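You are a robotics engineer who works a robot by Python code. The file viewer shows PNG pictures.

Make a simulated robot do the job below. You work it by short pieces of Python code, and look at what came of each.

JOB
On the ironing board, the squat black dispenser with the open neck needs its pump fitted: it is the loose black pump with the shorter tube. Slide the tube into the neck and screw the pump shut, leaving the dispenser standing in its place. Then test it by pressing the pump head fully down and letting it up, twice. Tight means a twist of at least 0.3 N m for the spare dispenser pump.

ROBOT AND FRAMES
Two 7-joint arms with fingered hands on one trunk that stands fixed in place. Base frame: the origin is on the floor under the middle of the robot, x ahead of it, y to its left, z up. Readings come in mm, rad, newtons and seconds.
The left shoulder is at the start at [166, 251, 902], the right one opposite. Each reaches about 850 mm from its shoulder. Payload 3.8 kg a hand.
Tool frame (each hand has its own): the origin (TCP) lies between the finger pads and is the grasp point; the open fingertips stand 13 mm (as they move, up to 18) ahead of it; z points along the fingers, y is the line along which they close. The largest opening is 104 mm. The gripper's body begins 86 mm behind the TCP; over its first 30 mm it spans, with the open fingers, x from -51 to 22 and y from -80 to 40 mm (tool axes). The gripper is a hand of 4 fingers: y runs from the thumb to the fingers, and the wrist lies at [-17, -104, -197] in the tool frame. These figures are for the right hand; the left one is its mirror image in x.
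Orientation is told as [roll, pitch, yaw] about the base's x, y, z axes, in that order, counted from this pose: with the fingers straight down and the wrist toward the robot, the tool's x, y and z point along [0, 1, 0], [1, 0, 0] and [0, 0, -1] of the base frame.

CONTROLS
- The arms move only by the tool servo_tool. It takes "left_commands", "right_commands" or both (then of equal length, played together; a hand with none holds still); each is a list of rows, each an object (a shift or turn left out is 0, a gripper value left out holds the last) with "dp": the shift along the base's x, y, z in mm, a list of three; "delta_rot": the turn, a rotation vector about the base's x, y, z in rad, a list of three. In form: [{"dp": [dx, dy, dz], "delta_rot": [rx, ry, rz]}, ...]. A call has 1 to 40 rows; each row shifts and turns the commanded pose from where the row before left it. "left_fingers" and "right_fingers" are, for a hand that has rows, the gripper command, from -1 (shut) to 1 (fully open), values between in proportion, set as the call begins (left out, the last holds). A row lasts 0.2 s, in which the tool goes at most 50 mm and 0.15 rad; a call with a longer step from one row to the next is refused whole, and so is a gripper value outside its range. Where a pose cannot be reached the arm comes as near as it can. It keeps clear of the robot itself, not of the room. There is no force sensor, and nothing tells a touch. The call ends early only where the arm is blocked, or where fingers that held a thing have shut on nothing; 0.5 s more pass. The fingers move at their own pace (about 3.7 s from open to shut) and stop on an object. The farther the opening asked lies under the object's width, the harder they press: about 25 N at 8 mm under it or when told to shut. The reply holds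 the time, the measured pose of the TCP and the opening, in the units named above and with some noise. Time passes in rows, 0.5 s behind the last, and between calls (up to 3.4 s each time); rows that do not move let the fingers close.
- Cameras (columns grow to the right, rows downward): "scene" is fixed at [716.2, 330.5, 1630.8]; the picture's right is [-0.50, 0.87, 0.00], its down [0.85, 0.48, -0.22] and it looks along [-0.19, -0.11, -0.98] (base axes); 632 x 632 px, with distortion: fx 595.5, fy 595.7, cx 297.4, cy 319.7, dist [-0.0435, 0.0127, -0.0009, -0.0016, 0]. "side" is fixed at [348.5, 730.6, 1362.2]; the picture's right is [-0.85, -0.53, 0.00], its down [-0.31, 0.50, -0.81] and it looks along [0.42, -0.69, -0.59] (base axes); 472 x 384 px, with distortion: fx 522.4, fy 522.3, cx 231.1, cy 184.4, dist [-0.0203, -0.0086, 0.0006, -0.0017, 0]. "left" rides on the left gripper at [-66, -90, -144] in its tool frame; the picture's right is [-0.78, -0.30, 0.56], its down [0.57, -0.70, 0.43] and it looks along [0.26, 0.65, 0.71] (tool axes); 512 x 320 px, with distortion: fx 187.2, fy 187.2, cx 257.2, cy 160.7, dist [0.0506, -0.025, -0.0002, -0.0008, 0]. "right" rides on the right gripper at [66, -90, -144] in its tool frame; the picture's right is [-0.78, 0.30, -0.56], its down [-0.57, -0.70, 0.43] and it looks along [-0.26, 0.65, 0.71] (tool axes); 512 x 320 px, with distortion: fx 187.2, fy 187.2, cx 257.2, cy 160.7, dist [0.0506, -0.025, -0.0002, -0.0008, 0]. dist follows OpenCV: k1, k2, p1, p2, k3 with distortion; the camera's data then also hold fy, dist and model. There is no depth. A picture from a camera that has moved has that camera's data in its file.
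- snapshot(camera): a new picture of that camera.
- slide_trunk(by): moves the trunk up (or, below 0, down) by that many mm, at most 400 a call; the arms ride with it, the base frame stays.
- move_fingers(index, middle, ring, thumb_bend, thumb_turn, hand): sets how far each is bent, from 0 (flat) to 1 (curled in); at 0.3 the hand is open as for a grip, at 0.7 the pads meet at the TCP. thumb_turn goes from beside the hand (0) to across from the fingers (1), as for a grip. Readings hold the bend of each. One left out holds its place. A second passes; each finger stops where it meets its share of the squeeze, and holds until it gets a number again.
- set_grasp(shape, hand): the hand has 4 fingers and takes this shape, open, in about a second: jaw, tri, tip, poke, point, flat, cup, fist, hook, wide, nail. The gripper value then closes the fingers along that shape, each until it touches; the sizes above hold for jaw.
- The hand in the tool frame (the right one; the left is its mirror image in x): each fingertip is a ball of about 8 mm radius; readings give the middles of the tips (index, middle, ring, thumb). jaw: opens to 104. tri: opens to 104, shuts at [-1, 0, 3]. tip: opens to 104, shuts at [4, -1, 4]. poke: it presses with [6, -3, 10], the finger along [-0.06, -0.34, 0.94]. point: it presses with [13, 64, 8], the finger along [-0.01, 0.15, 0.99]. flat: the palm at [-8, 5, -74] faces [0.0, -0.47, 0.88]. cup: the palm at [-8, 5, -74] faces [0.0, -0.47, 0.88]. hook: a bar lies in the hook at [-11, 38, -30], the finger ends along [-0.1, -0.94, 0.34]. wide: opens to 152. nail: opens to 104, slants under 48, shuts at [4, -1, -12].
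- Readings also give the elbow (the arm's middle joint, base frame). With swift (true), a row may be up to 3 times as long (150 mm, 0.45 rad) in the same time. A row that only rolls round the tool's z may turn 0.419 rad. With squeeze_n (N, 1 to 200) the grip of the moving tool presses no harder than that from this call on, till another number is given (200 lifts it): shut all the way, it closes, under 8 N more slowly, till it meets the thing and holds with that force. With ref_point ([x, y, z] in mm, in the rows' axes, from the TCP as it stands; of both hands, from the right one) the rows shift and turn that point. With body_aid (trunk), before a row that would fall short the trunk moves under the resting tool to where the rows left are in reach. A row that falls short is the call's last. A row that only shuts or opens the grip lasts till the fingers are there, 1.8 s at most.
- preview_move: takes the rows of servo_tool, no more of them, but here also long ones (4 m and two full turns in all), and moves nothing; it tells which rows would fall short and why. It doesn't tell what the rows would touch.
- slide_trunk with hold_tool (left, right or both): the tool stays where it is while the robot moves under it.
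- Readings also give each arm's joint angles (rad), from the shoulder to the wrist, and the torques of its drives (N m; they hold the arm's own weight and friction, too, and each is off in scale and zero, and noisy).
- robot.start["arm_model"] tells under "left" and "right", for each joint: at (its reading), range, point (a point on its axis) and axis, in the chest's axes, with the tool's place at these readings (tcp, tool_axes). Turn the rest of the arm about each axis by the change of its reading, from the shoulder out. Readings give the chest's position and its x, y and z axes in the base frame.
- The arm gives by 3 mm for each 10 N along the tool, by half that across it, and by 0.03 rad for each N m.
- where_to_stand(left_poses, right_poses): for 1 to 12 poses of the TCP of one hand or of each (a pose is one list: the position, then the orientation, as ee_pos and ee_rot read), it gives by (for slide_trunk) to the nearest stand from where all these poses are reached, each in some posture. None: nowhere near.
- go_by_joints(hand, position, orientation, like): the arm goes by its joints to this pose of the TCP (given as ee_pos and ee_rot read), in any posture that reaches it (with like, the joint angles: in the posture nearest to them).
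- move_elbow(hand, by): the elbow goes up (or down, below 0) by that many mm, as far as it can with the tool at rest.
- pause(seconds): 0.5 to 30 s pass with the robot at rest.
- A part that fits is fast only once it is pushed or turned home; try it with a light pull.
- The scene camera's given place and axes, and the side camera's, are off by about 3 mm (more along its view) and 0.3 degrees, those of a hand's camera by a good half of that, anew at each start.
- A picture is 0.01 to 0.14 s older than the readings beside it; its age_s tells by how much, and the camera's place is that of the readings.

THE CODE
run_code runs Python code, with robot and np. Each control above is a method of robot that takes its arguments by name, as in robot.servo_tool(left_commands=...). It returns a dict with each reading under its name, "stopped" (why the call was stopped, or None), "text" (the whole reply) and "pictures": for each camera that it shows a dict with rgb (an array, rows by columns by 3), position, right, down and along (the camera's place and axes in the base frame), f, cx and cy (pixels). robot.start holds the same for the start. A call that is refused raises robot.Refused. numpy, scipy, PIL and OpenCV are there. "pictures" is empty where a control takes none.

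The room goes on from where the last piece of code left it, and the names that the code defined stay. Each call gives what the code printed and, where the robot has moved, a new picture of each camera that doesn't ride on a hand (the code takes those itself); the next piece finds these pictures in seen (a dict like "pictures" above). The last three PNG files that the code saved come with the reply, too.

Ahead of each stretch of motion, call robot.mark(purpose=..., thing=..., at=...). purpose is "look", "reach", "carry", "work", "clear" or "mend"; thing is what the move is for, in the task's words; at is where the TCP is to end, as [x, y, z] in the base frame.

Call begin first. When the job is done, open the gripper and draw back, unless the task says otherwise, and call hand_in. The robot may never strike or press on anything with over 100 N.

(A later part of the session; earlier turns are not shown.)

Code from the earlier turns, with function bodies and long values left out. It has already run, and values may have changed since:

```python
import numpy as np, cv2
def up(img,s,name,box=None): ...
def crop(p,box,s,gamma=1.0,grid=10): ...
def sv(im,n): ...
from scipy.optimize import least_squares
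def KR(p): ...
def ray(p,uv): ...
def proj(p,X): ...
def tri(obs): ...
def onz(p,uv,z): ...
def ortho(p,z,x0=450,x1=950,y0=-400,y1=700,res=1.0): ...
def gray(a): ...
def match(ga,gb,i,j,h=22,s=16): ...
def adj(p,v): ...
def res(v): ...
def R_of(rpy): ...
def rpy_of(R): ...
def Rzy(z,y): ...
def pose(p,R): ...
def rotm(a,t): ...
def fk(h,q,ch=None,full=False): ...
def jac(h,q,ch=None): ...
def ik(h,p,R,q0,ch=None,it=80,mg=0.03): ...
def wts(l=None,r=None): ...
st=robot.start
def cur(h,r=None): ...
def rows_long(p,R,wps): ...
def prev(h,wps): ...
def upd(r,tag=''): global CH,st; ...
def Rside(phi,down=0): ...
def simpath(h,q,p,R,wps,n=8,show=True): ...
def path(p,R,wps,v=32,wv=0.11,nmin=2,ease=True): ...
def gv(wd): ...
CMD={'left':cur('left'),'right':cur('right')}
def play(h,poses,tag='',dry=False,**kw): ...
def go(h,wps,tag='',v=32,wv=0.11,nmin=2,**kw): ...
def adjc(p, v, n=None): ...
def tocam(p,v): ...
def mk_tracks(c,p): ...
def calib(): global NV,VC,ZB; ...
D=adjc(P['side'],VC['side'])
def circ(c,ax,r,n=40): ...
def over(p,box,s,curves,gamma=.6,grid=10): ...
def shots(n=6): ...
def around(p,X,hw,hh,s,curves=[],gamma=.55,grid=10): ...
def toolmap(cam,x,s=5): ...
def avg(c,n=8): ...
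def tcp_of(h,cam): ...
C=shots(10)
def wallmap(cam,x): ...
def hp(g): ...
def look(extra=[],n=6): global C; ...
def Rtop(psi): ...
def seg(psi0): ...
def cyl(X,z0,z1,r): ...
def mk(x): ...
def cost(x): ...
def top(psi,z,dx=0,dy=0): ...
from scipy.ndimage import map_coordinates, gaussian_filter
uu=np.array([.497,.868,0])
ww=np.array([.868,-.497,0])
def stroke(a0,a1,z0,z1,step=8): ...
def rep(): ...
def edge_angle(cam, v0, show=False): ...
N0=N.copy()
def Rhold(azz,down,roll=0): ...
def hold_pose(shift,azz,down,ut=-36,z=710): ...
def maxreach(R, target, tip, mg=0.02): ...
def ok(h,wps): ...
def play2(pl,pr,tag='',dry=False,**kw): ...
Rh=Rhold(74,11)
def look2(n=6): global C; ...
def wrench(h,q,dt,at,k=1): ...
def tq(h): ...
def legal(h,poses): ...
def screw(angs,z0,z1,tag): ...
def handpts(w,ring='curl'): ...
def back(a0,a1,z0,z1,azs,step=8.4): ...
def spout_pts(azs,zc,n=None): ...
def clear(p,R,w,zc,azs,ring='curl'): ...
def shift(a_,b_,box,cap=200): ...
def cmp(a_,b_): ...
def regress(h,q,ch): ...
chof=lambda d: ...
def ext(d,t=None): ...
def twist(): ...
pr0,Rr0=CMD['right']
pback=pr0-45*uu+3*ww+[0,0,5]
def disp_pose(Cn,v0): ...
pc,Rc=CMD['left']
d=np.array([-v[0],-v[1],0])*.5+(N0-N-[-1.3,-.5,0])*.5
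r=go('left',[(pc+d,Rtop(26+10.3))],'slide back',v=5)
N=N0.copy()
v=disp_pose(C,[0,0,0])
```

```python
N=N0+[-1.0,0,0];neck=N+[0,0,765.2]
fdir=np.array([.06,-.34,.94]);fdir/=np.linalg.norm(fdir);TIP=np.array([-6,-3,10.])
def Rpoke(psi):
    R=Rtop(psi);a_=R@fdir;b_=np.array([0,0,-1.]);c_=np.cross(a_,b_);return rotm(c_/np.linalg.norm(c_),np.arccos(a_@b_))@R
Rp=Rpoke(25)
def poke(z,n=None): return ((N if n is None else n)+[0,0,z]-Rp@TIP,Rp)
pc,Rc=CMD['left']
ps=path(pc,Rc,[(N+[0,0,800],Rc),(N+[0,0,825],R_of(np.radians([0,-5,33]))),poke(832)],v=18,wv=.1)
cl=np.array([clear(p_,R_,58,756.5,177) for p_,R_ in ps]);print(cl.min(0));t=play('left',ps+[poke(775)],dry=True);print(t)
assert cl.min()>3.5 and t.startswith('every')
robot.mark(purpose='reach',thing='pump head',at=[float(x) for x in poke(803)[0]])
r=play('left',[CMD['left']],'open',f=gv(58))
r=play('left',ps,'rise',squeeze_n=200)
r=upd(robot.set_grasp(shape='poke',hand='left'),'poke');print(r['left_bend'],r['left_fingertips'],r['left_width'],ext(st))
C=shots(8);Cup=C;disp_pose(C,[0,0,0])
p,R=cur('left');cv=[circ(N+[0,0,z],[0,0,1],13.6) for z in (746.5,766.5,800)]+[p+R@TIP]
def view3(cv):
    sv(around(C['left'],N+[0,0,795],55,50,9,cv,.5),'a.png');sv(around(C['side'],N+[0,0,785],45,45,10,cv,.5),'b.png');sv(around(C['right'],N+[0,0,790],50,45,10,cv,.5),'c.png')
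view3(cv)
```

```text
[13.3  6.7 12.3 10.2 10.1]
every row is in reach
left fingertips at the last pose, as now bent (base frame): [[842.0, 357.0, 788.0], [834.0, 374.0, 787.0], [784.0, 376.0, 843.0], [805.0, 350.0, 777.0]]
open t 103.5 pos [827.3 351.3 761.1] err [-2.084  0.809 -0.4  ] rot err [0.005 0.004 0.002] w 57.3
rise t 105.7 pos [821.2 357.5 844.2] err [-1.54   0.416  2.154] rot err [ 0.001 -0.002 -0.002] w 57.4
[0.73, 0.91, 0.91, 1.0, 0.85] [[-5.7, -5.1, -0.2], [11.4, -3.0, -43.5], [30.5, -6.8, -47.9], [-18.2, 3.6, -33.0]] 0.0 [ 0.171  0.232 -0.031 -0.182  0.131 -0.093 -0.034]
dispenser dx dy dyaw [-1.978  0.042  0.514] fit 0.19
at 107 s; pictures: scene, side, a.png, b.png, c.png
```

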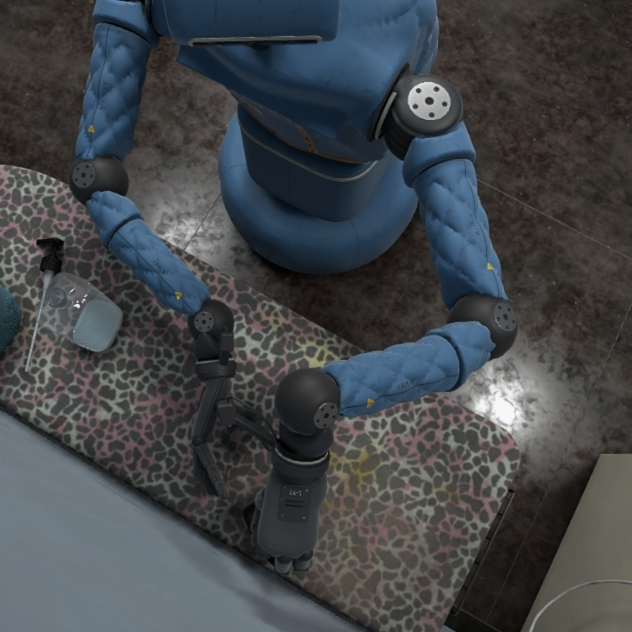

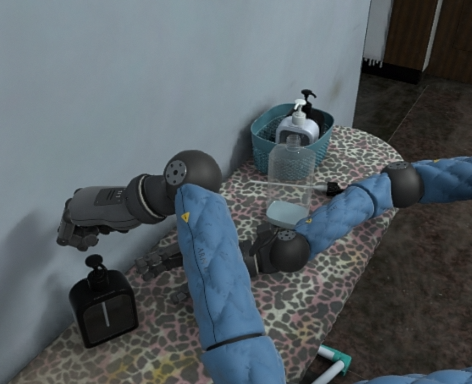

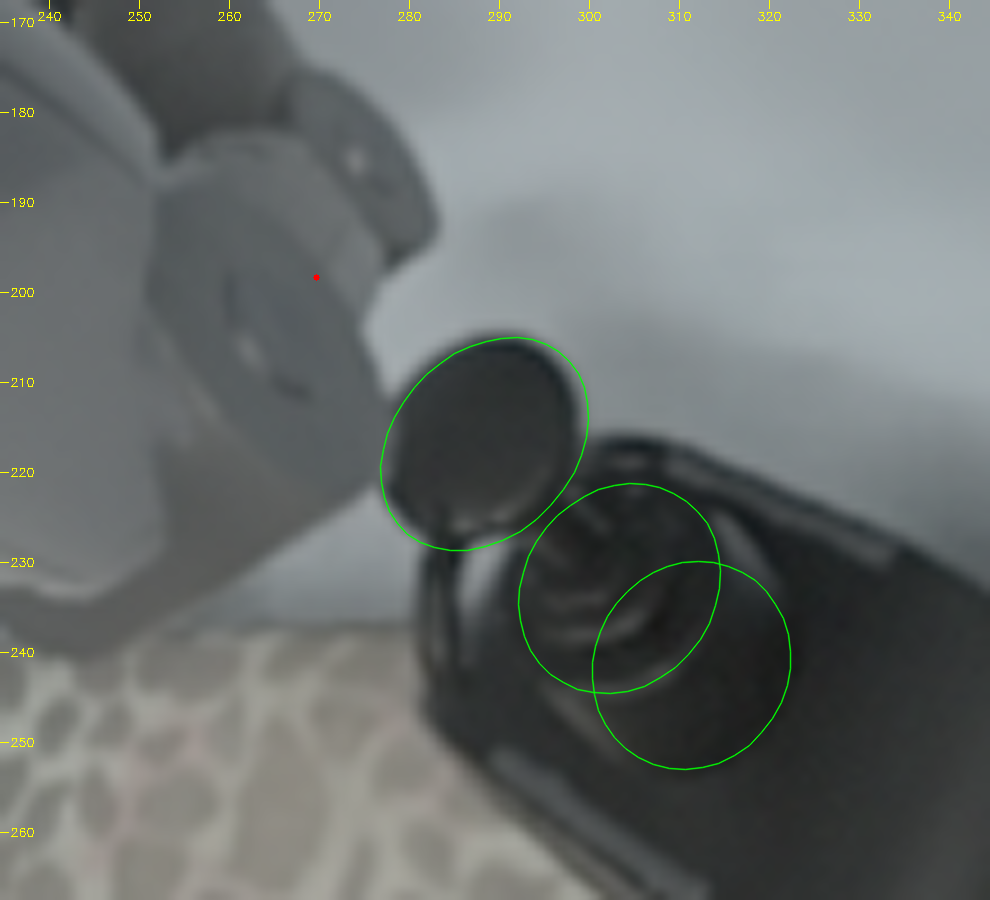

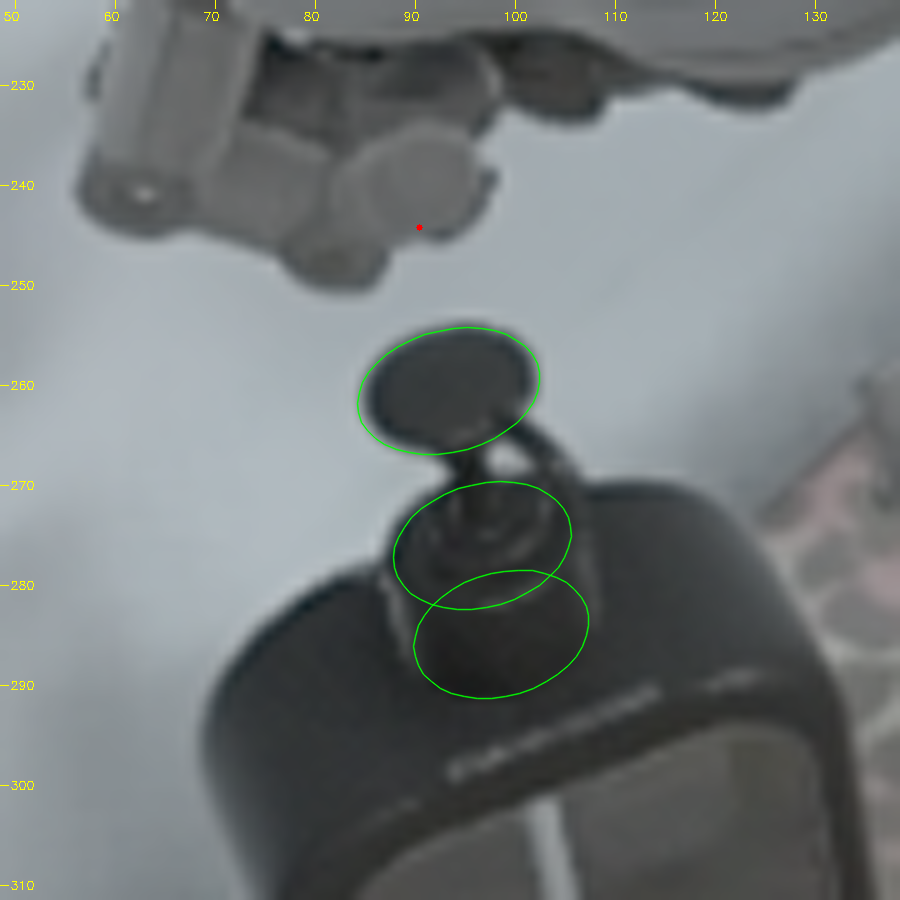

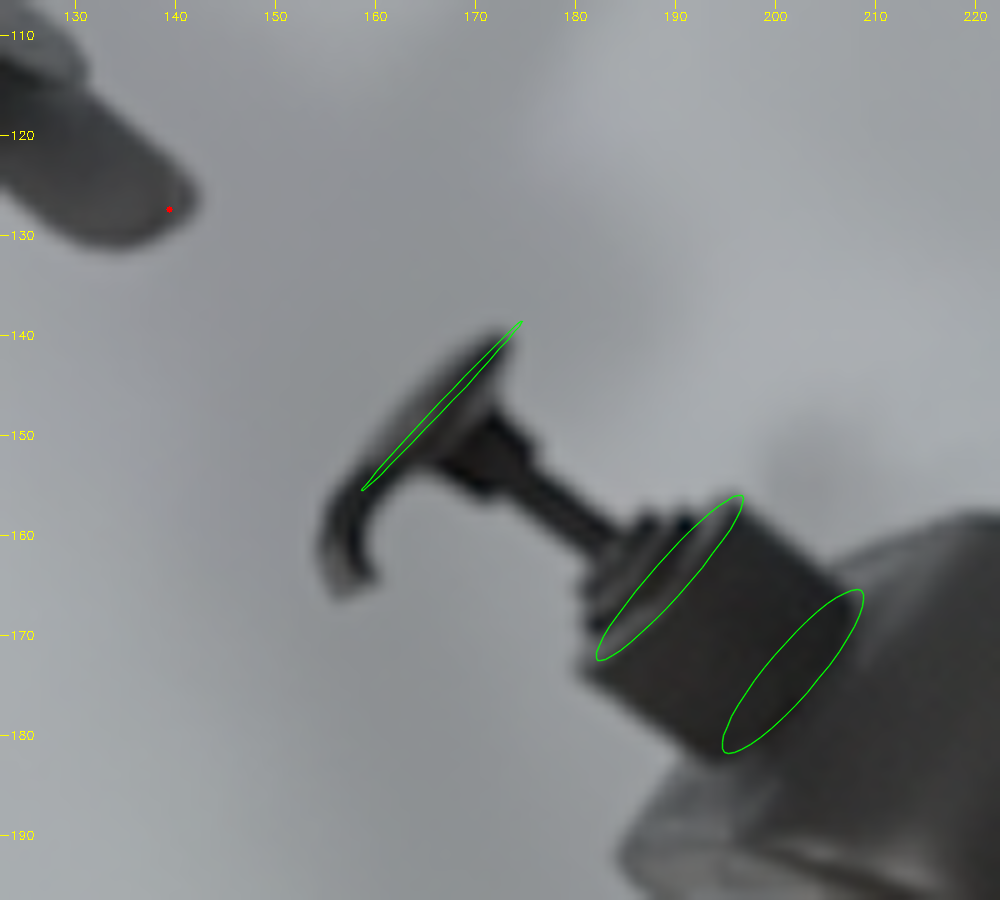

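```python
Np=N+[1.0,0,0]
robot.mark(purpose='work',thing='press the pump head fully down (first time)',at=[float(x) for x in poke(781,Np)[0]])
r=play('left',[poke(z,Np) for z in (826,816,808,802,797,792,787,783,781)],'press1')
def pstat():
    global C
    W,sd=wrench('left',st['left_joint angles'],ext(st),N+[0,0,790],.75);p,R=cur('left');print('F',W[:3],'tip',p+R@TIP,st['left_fingertips'][0],st['left_bend'])
    C=shots(8);view3([circ(N+[0,0,z],[0,0,1],13.6) for z in (746.5,766.5,800)]+[p+R@TIP]);disp_pose(C,[0,0,0])
pstat()
```

```text
press1 t 109.6 pos [822.4 354.2 805.6] err [-1.34  -2.884 14.554] rot err [-0.001 -0.029 -0.005] w 0.0
F [  0.918   2.848 -19.355] tip [825.923 348.392 795.657] [-8.1, 17.3, 6.9] [0.57, 0.93, 0.95, 1.0, 0.93]
dispenser dx dy dyaw [ 2.77  -0.181  2.04 ] fit 0.29
at 110 s; pictures: scene, side, a.png, b.png, c.png
```

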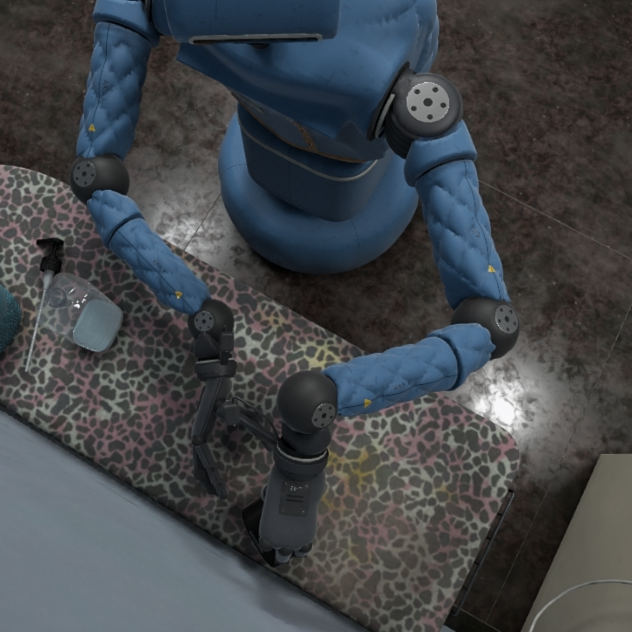

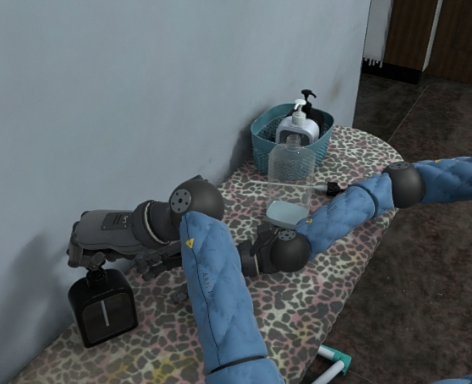

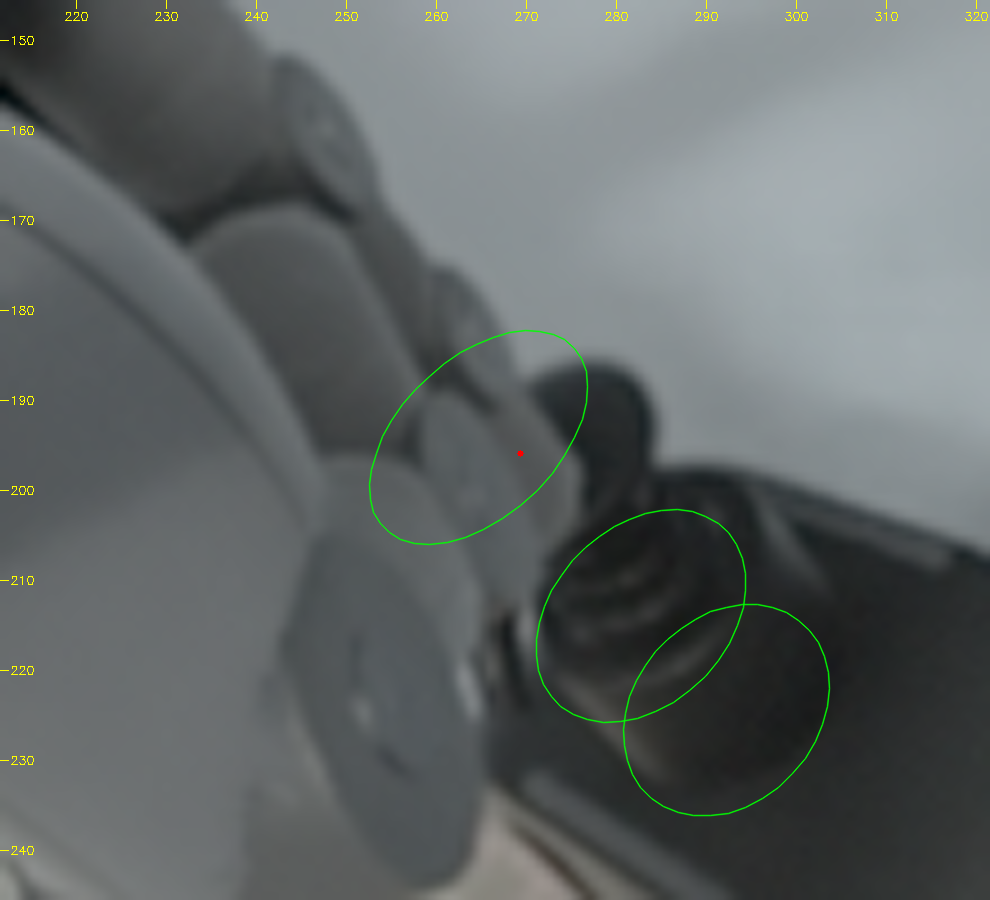

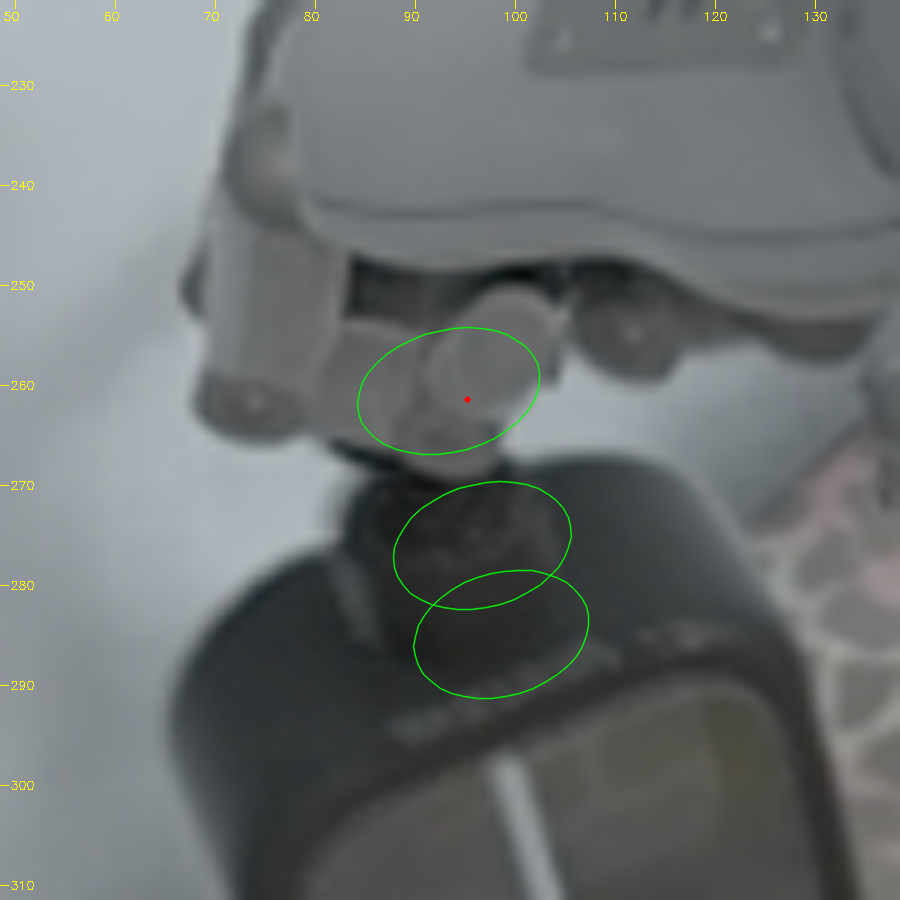

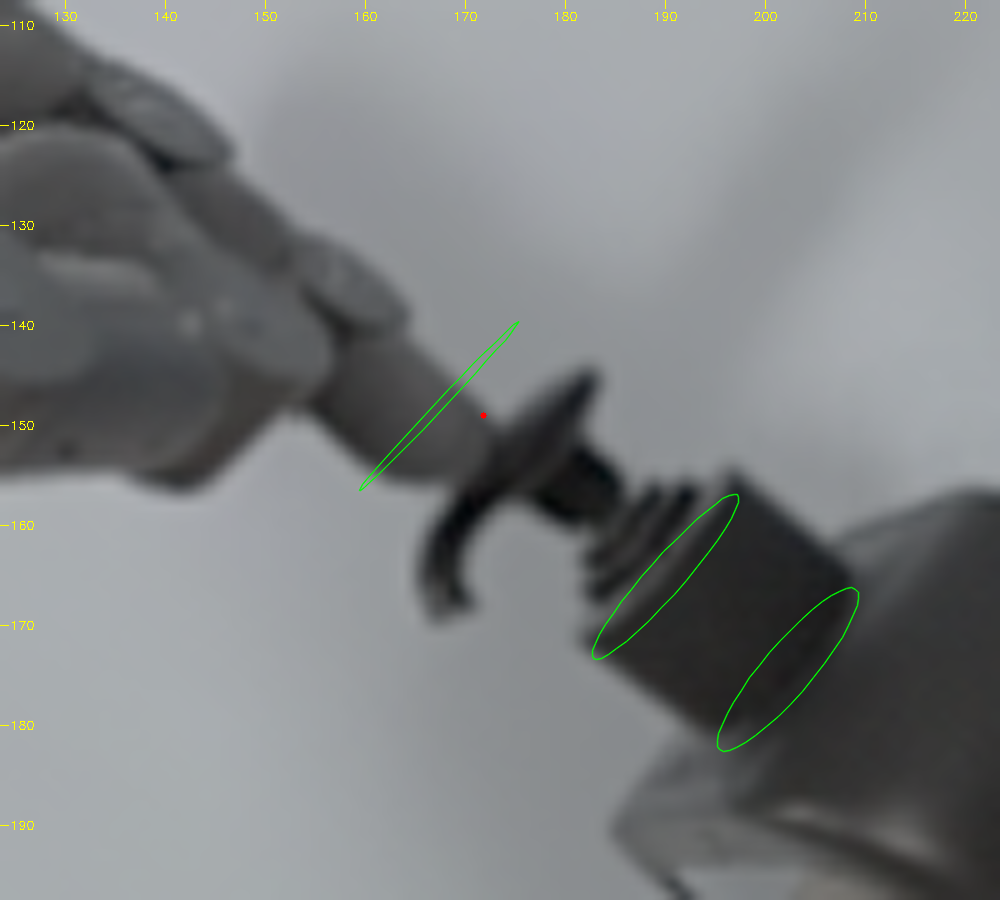

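```python
l,d,rr=C['left'],C['side'],C['right'];Cp1=C
p,R=cur('left');print('reading tip',p+R@st['left_fingertips'][0],st['left_fingertips'])
print('seen tip',tri([(l,(273,203)),(d,(95,268)),(rr,(171.5,154))]))
print('collar top',tri([(l,(283.5,209.5)),(d,(91.8,272.5)),(rr,(189,162.7))]),'before',tri([(Cup['left'],(303.3,233.3)),(Cup['side'],(96.8,276.3)),(Cup['right'],(188,164.3))]))
tips=[p+R@np.array(t) for t in st['left_fingertips']]
sv(over(l,(190,110,340,260),7,tips,.5),'a.png');sv(over(d,(55,205,155,355),7,tips,.5),'b.png');sv(over(rr,(70,70,230,210),7,tips,.5),'c.png')
```

```text
reading tip [842.704 354.402 806.068] [[-8.1, 17.3, 6.9], [10.9, -2.8, -45.1], [29.7, -7.3, -54.4], [-12.0, -6.4, -39.0]]
seen tip (array([823.321, 351.698, 788.982]), [array([-3.3, -0.2]), array([ 0.6, -1.5]), array([2.6, 1.2])])
collar top (array([831.897, 352.31 , 768.603]), [array([-2. , -2.1]), array([1.5, 1.5]), array([ 1., -1.])]) before (array([824.857, 351.553, 767.198]), [array([-0.9, -0.2]), array([ 0.3, -0.3]), array([0.6, 0.1])])
at 110 s; pictures: a.png, b.png, c.png
```

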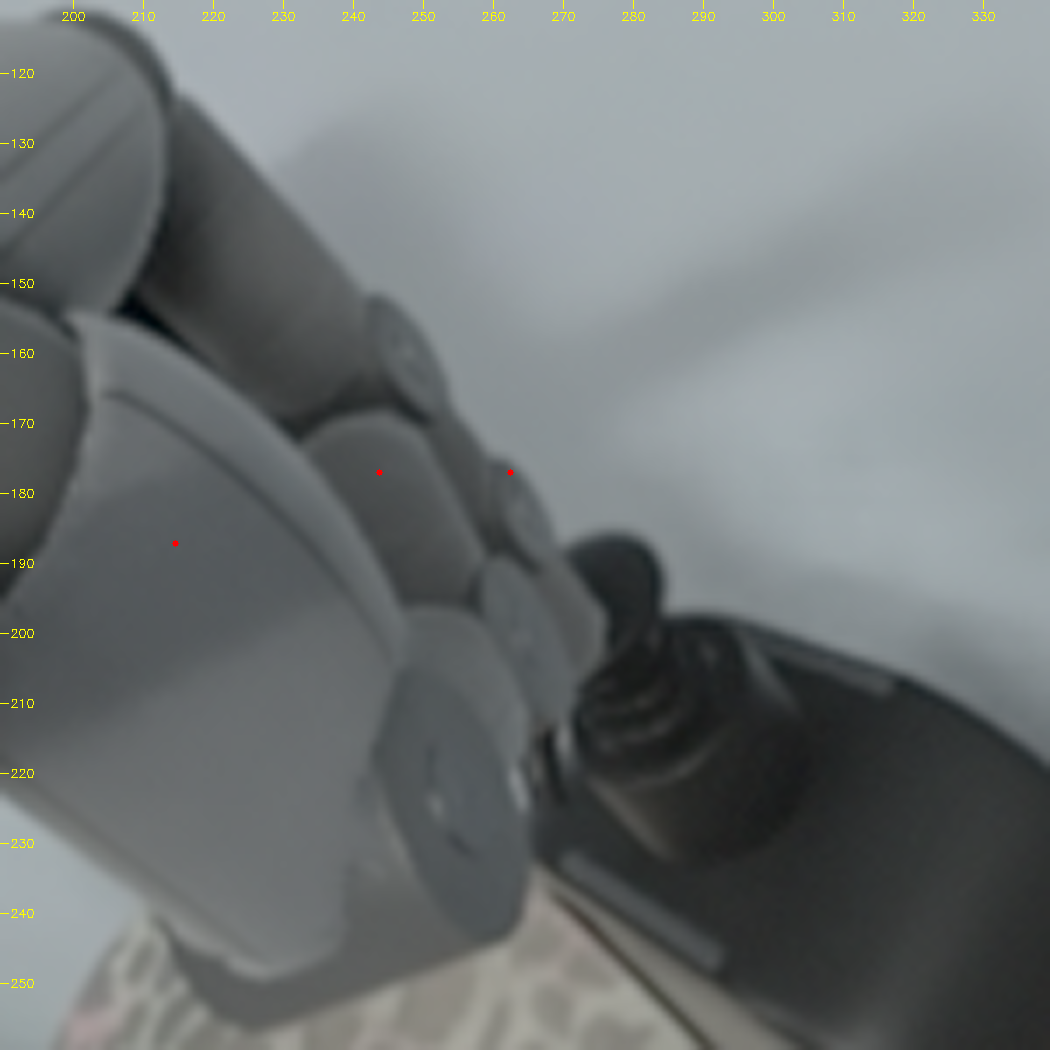

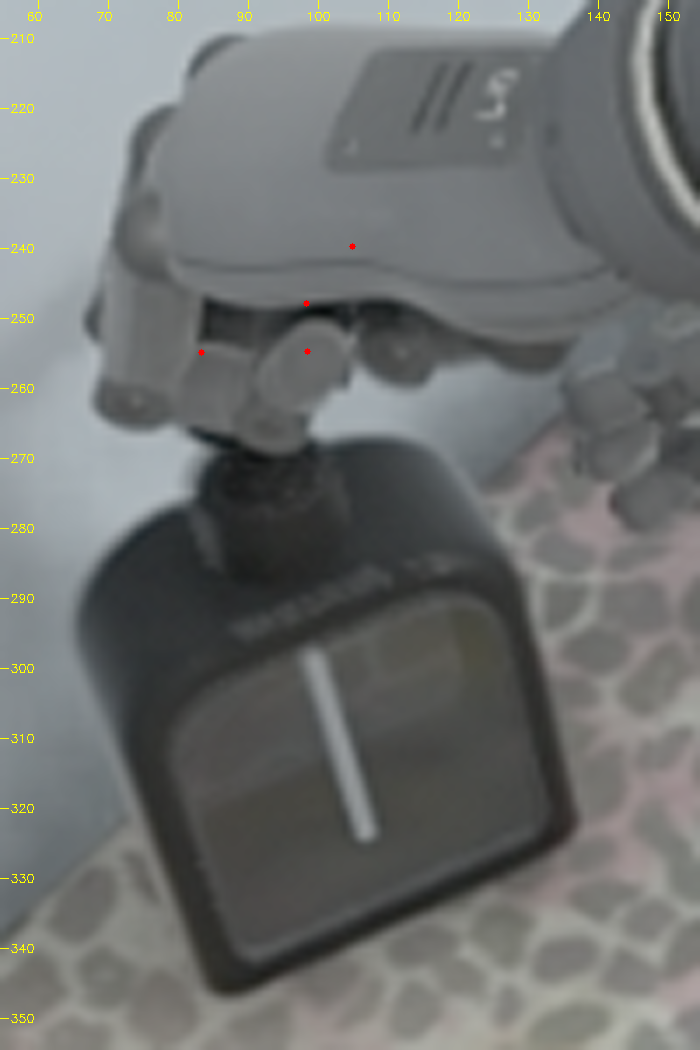

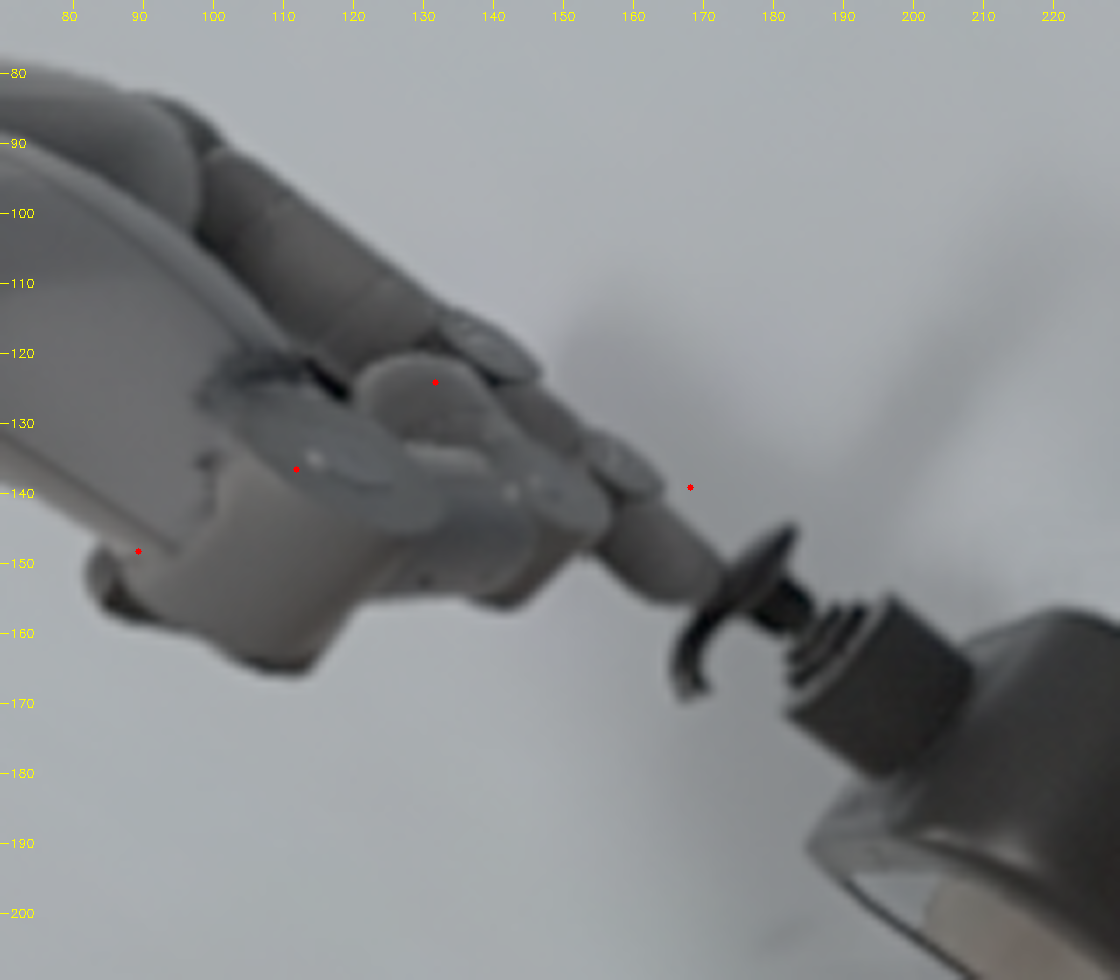

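```python
C=shots(8);l,d,rr=C['left'],C['side'],C['right']
print(tcp_of('left',l)[0],tcp_of('left',Cp1['left'])[0],cur('left')[0]);disp_pose(C,[0,0,0])
sv(np.hstack([crop(c_['left'],(250,175,305,240),11,.45) for c_ in (Cp1,C)]),'a.png')
sv(np.hstack([crop(c_['side'],(60,245,140,350),7,.45) for c_ in (Cup,C)]),'b.png')
sv(np.hstack([crop(c_['right'],(150,130,205,185),11,.45) for c_ in (Cp1,C)]),'c.png')
```

```text
[821.036 354.769 802.064] [820.883 354.371 801.931] [822.4 354.2 805.6]
dispenser dx dy dyaw [-0.466 -0.168  0.489] fit 0.19
at 110 s; pictures: a.png, b.png, c.png
```

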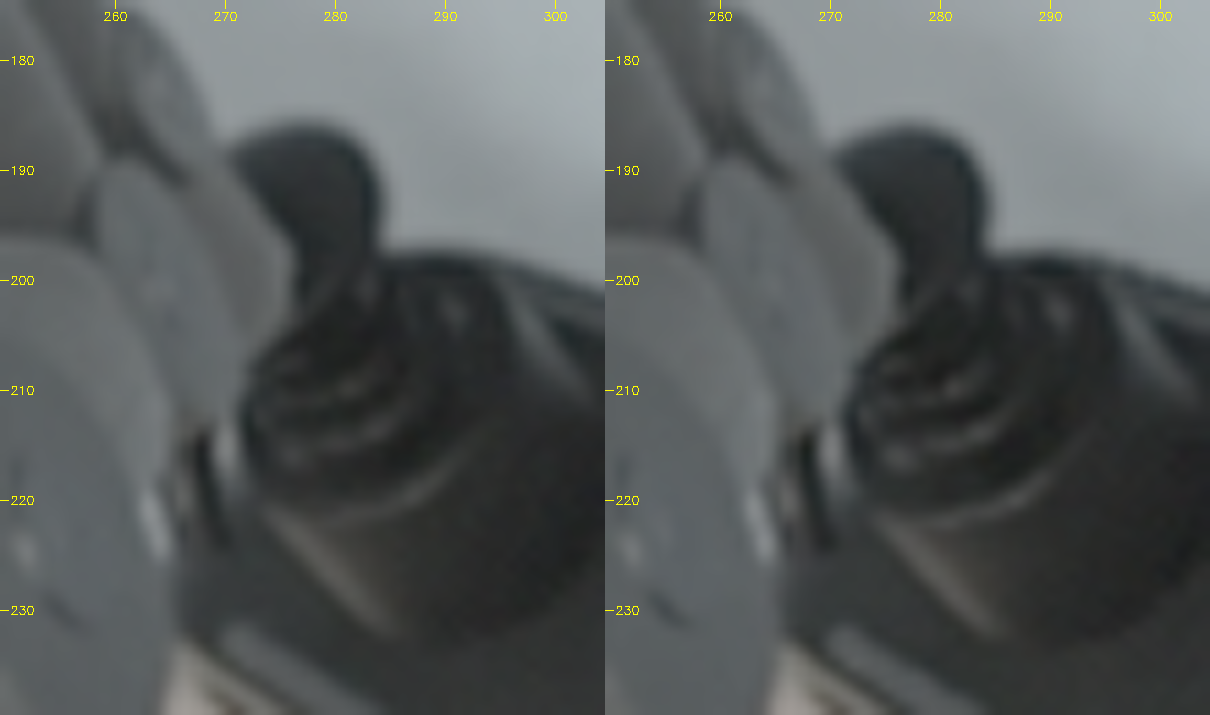

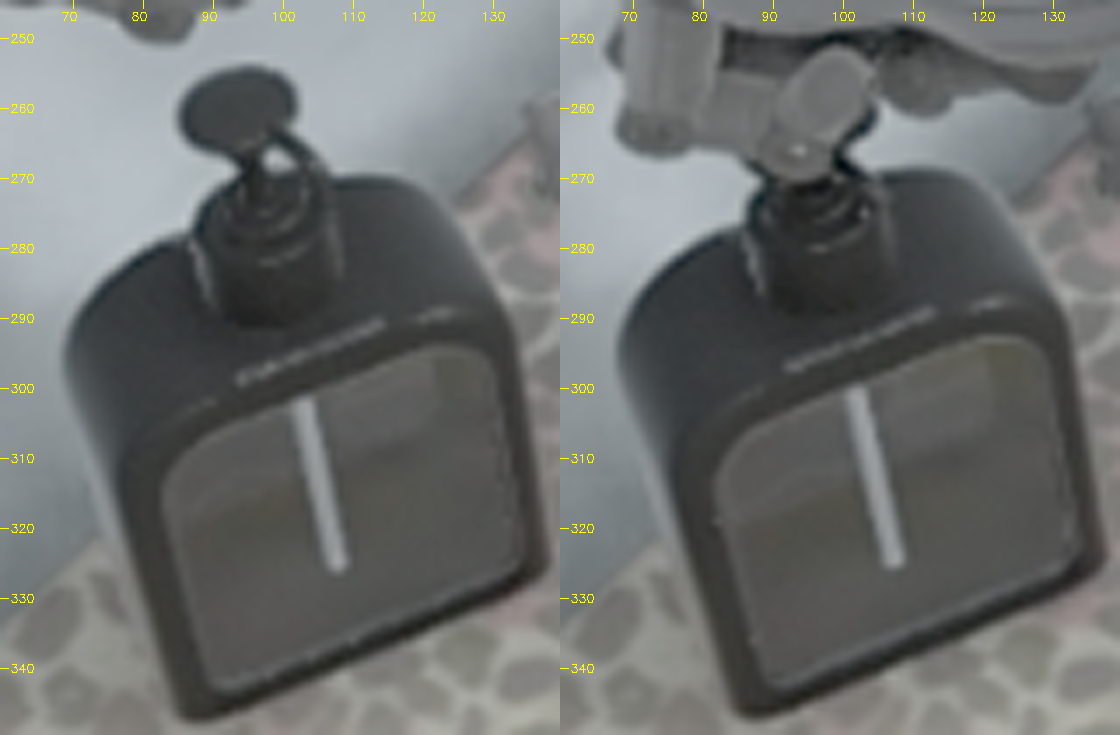

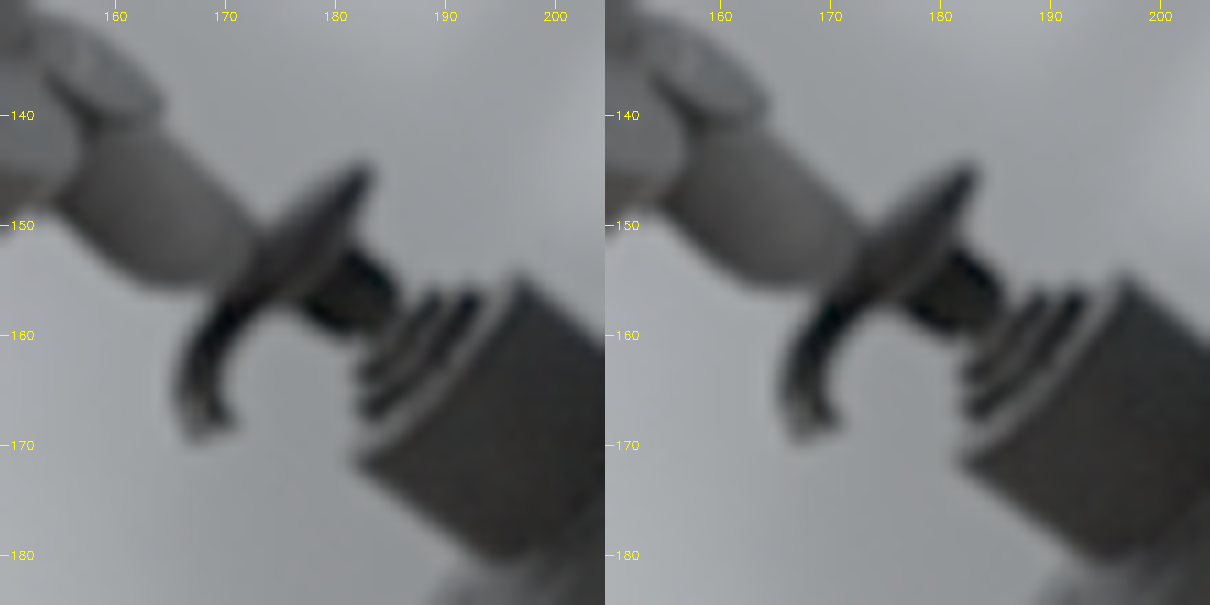

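```python
Cp1=C
Np=N+[-.5,1.0,0]
r=play('left',[poke(778,N+[0,.5,0]),poke(775,Np)],'press1b');pstat()
def travel(c_):
    g=c_['right'];A=gaussian_filter(Cup['right']['f32'].mean(2),.6);B=gaussian_filter(g['f32'].mean(2),.6)
    def sh(box,v0):
        Y,X=np.mgrid[box[1]:box[3],box[0]:box[2]];t=A[Y,X];t=(t-t.mean())/t.std()
        def f(v):
            s=map_coordinates(B,[Y+v[1],X+v[0]],order=1);return ((s-s.mean())/s.std()-t).ravel()
        best=min(((np.sum(f((a_,b_))**2),(a_,b_)) for a_ in np.arange(v0[0]-5,v0[0]+5.1) for b_ in np.arange(v0[1]-5,v0[1]+5.1)))[1]
        return least_squares(f,np.array(best)+.1).x
    col_=sh((186,154,202,166),(0,0));return col_,sh
def trav(c_,guess):
    col_,sh=travel(c_);hd_=sh((151,157,163,169),guess);d=hd_-col_;print('head travel mm',round(d@[.79,.61]*33.5/29.8,1),d)
trav(Cp1,(10,4));trav(C,(10,5))
sv(np.hstack([crop(c_['right'],(150,130,205,185),11,.45) for c_ in (Cp1,C)]),'c.png')
```

```text
press1b t 111.2 pos [819.4 354.6 802.1] err [-2.84  -3.484 17.054] rot err [-0.007 -0.021 -0.005] w 0.0
F [  7.281   3.154 -23.952] tip [822.837 348.729 792.164] [-5.7, -4.6, 1.1] [0.73, 0.93, 0.95, 1.0, 0.99]
dispenser dx dy dyaw [-0.11   0.099  0.523] fit 0.15
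head travel mm 12.7 [10.     5.536]
head travel mm 12.8 [10.301  5.319]
at 111 s; pictures: scene, side, a.png, b.png, c.png
```

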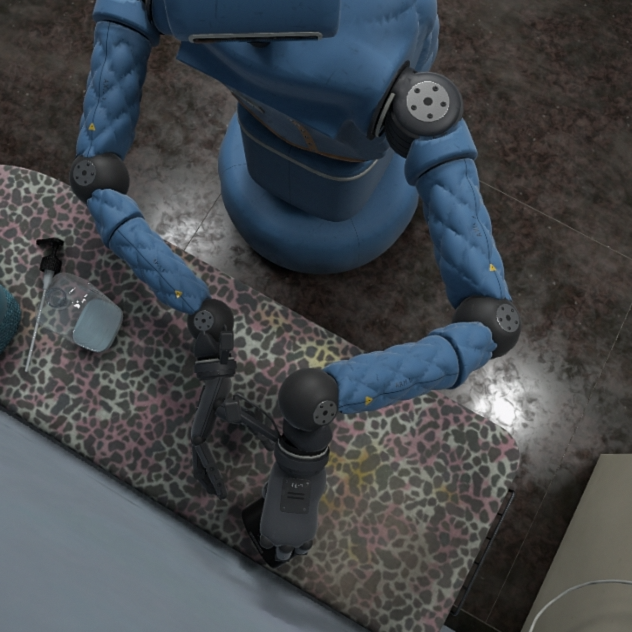

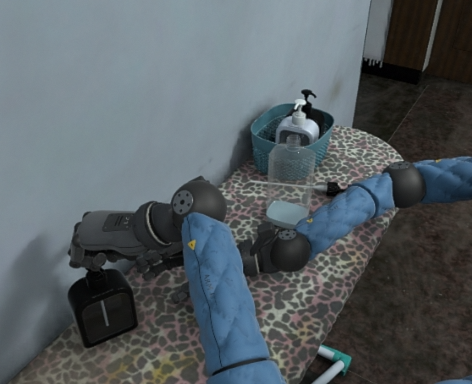

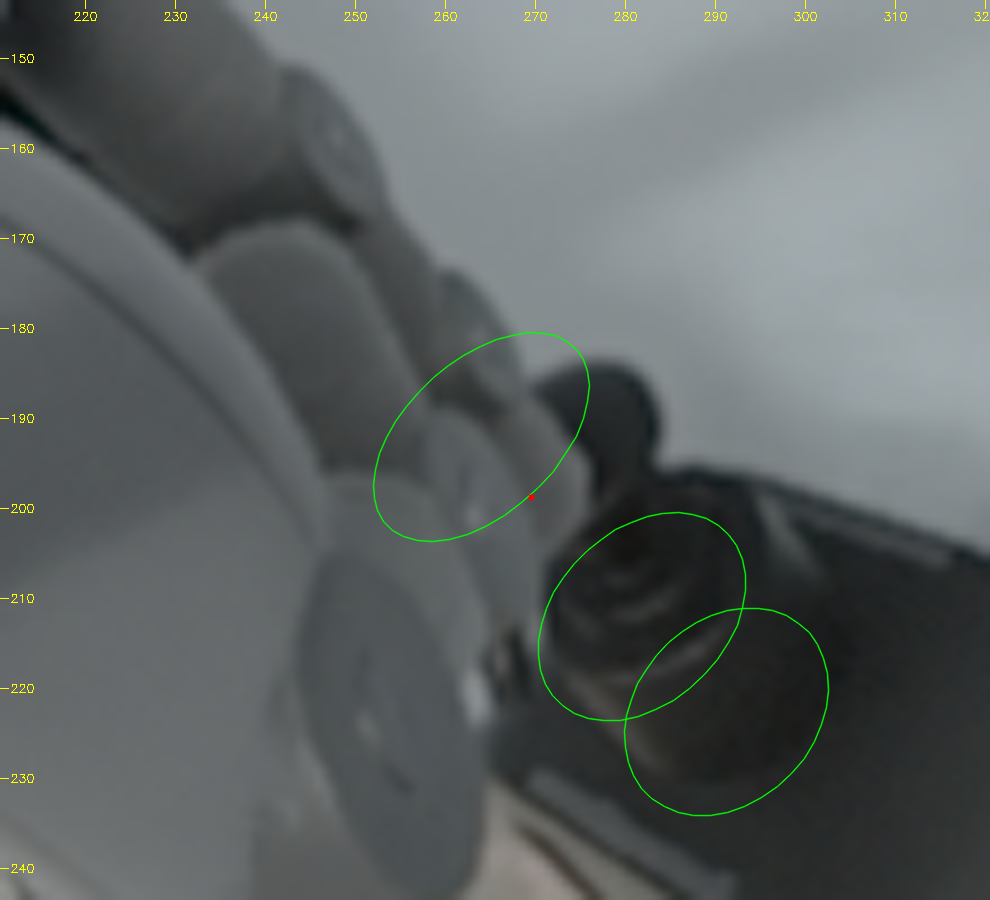

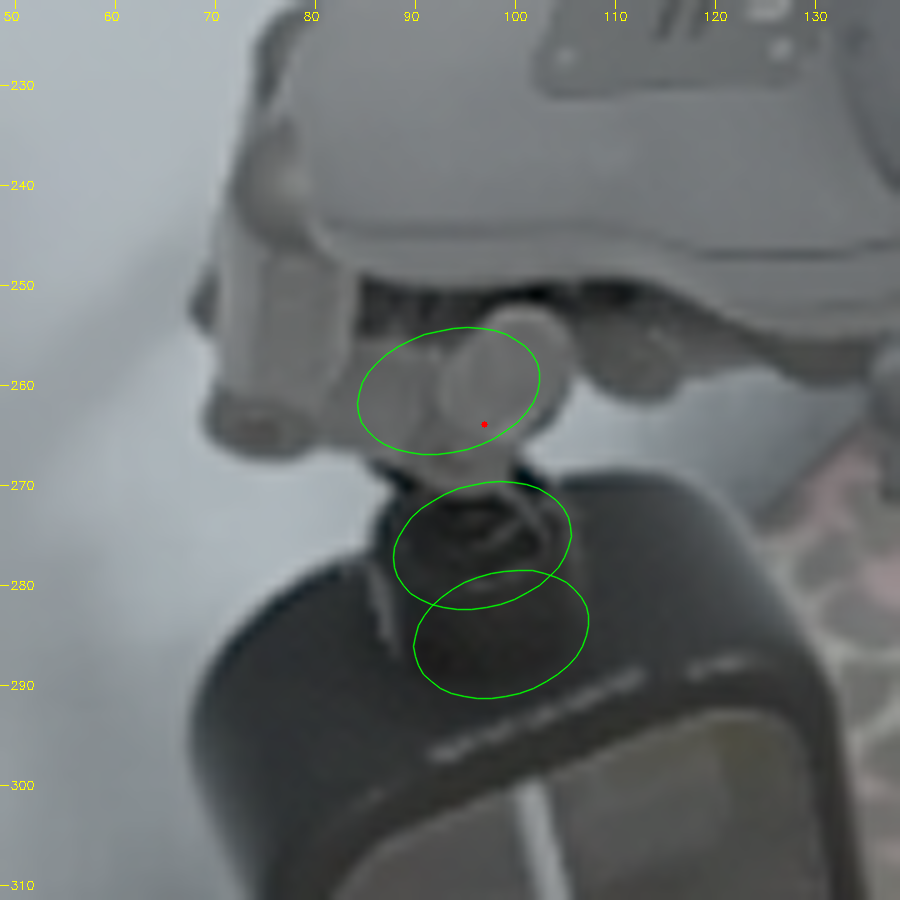

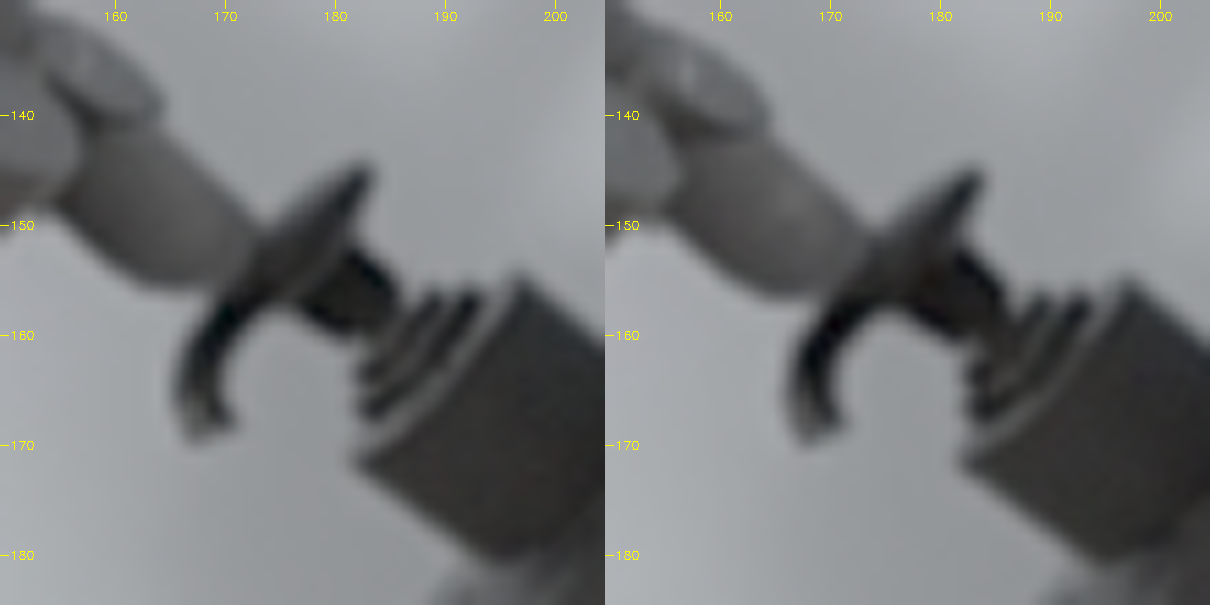

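```python
Nc=np.array([830,353.2,0])
robot.mark(purpose='work',thing='let the pump head up (first time)',at=[float(x) for x in poke(811,Nc)[0]])
r=play('left',[poke(779,Np),poke(786,Np+[0,-.5,0]),poke(794,Np+[0,-1.5,0]),poke(802,Np+[0,-2,0]),poke(808,Np+[1,-1,0]),poke(811,Nc)],'up1');pstat();trav(C,(0,0))
```

```text
up1 t 113.5 pos [827.2 358.3 821.9] err [ 0.46  -0.684  0.854] rot err [0.002 0.002 0.002] w 0.0
F [ 1.295 -0.676 -0.278] tip [830.45  352.542 811.836] [-7.0, 1.3, 3.5] [0.71, 0.93, 0.95, 1.0, 1.0]
dispenser dx dy dyaw [-6.937 -2.099 -4.25 ] fit 0.22
head travel mm -0.4 [-1.364  1.144]
at 114 s; pictures: scene, side, a.png, b.png, c.png
```

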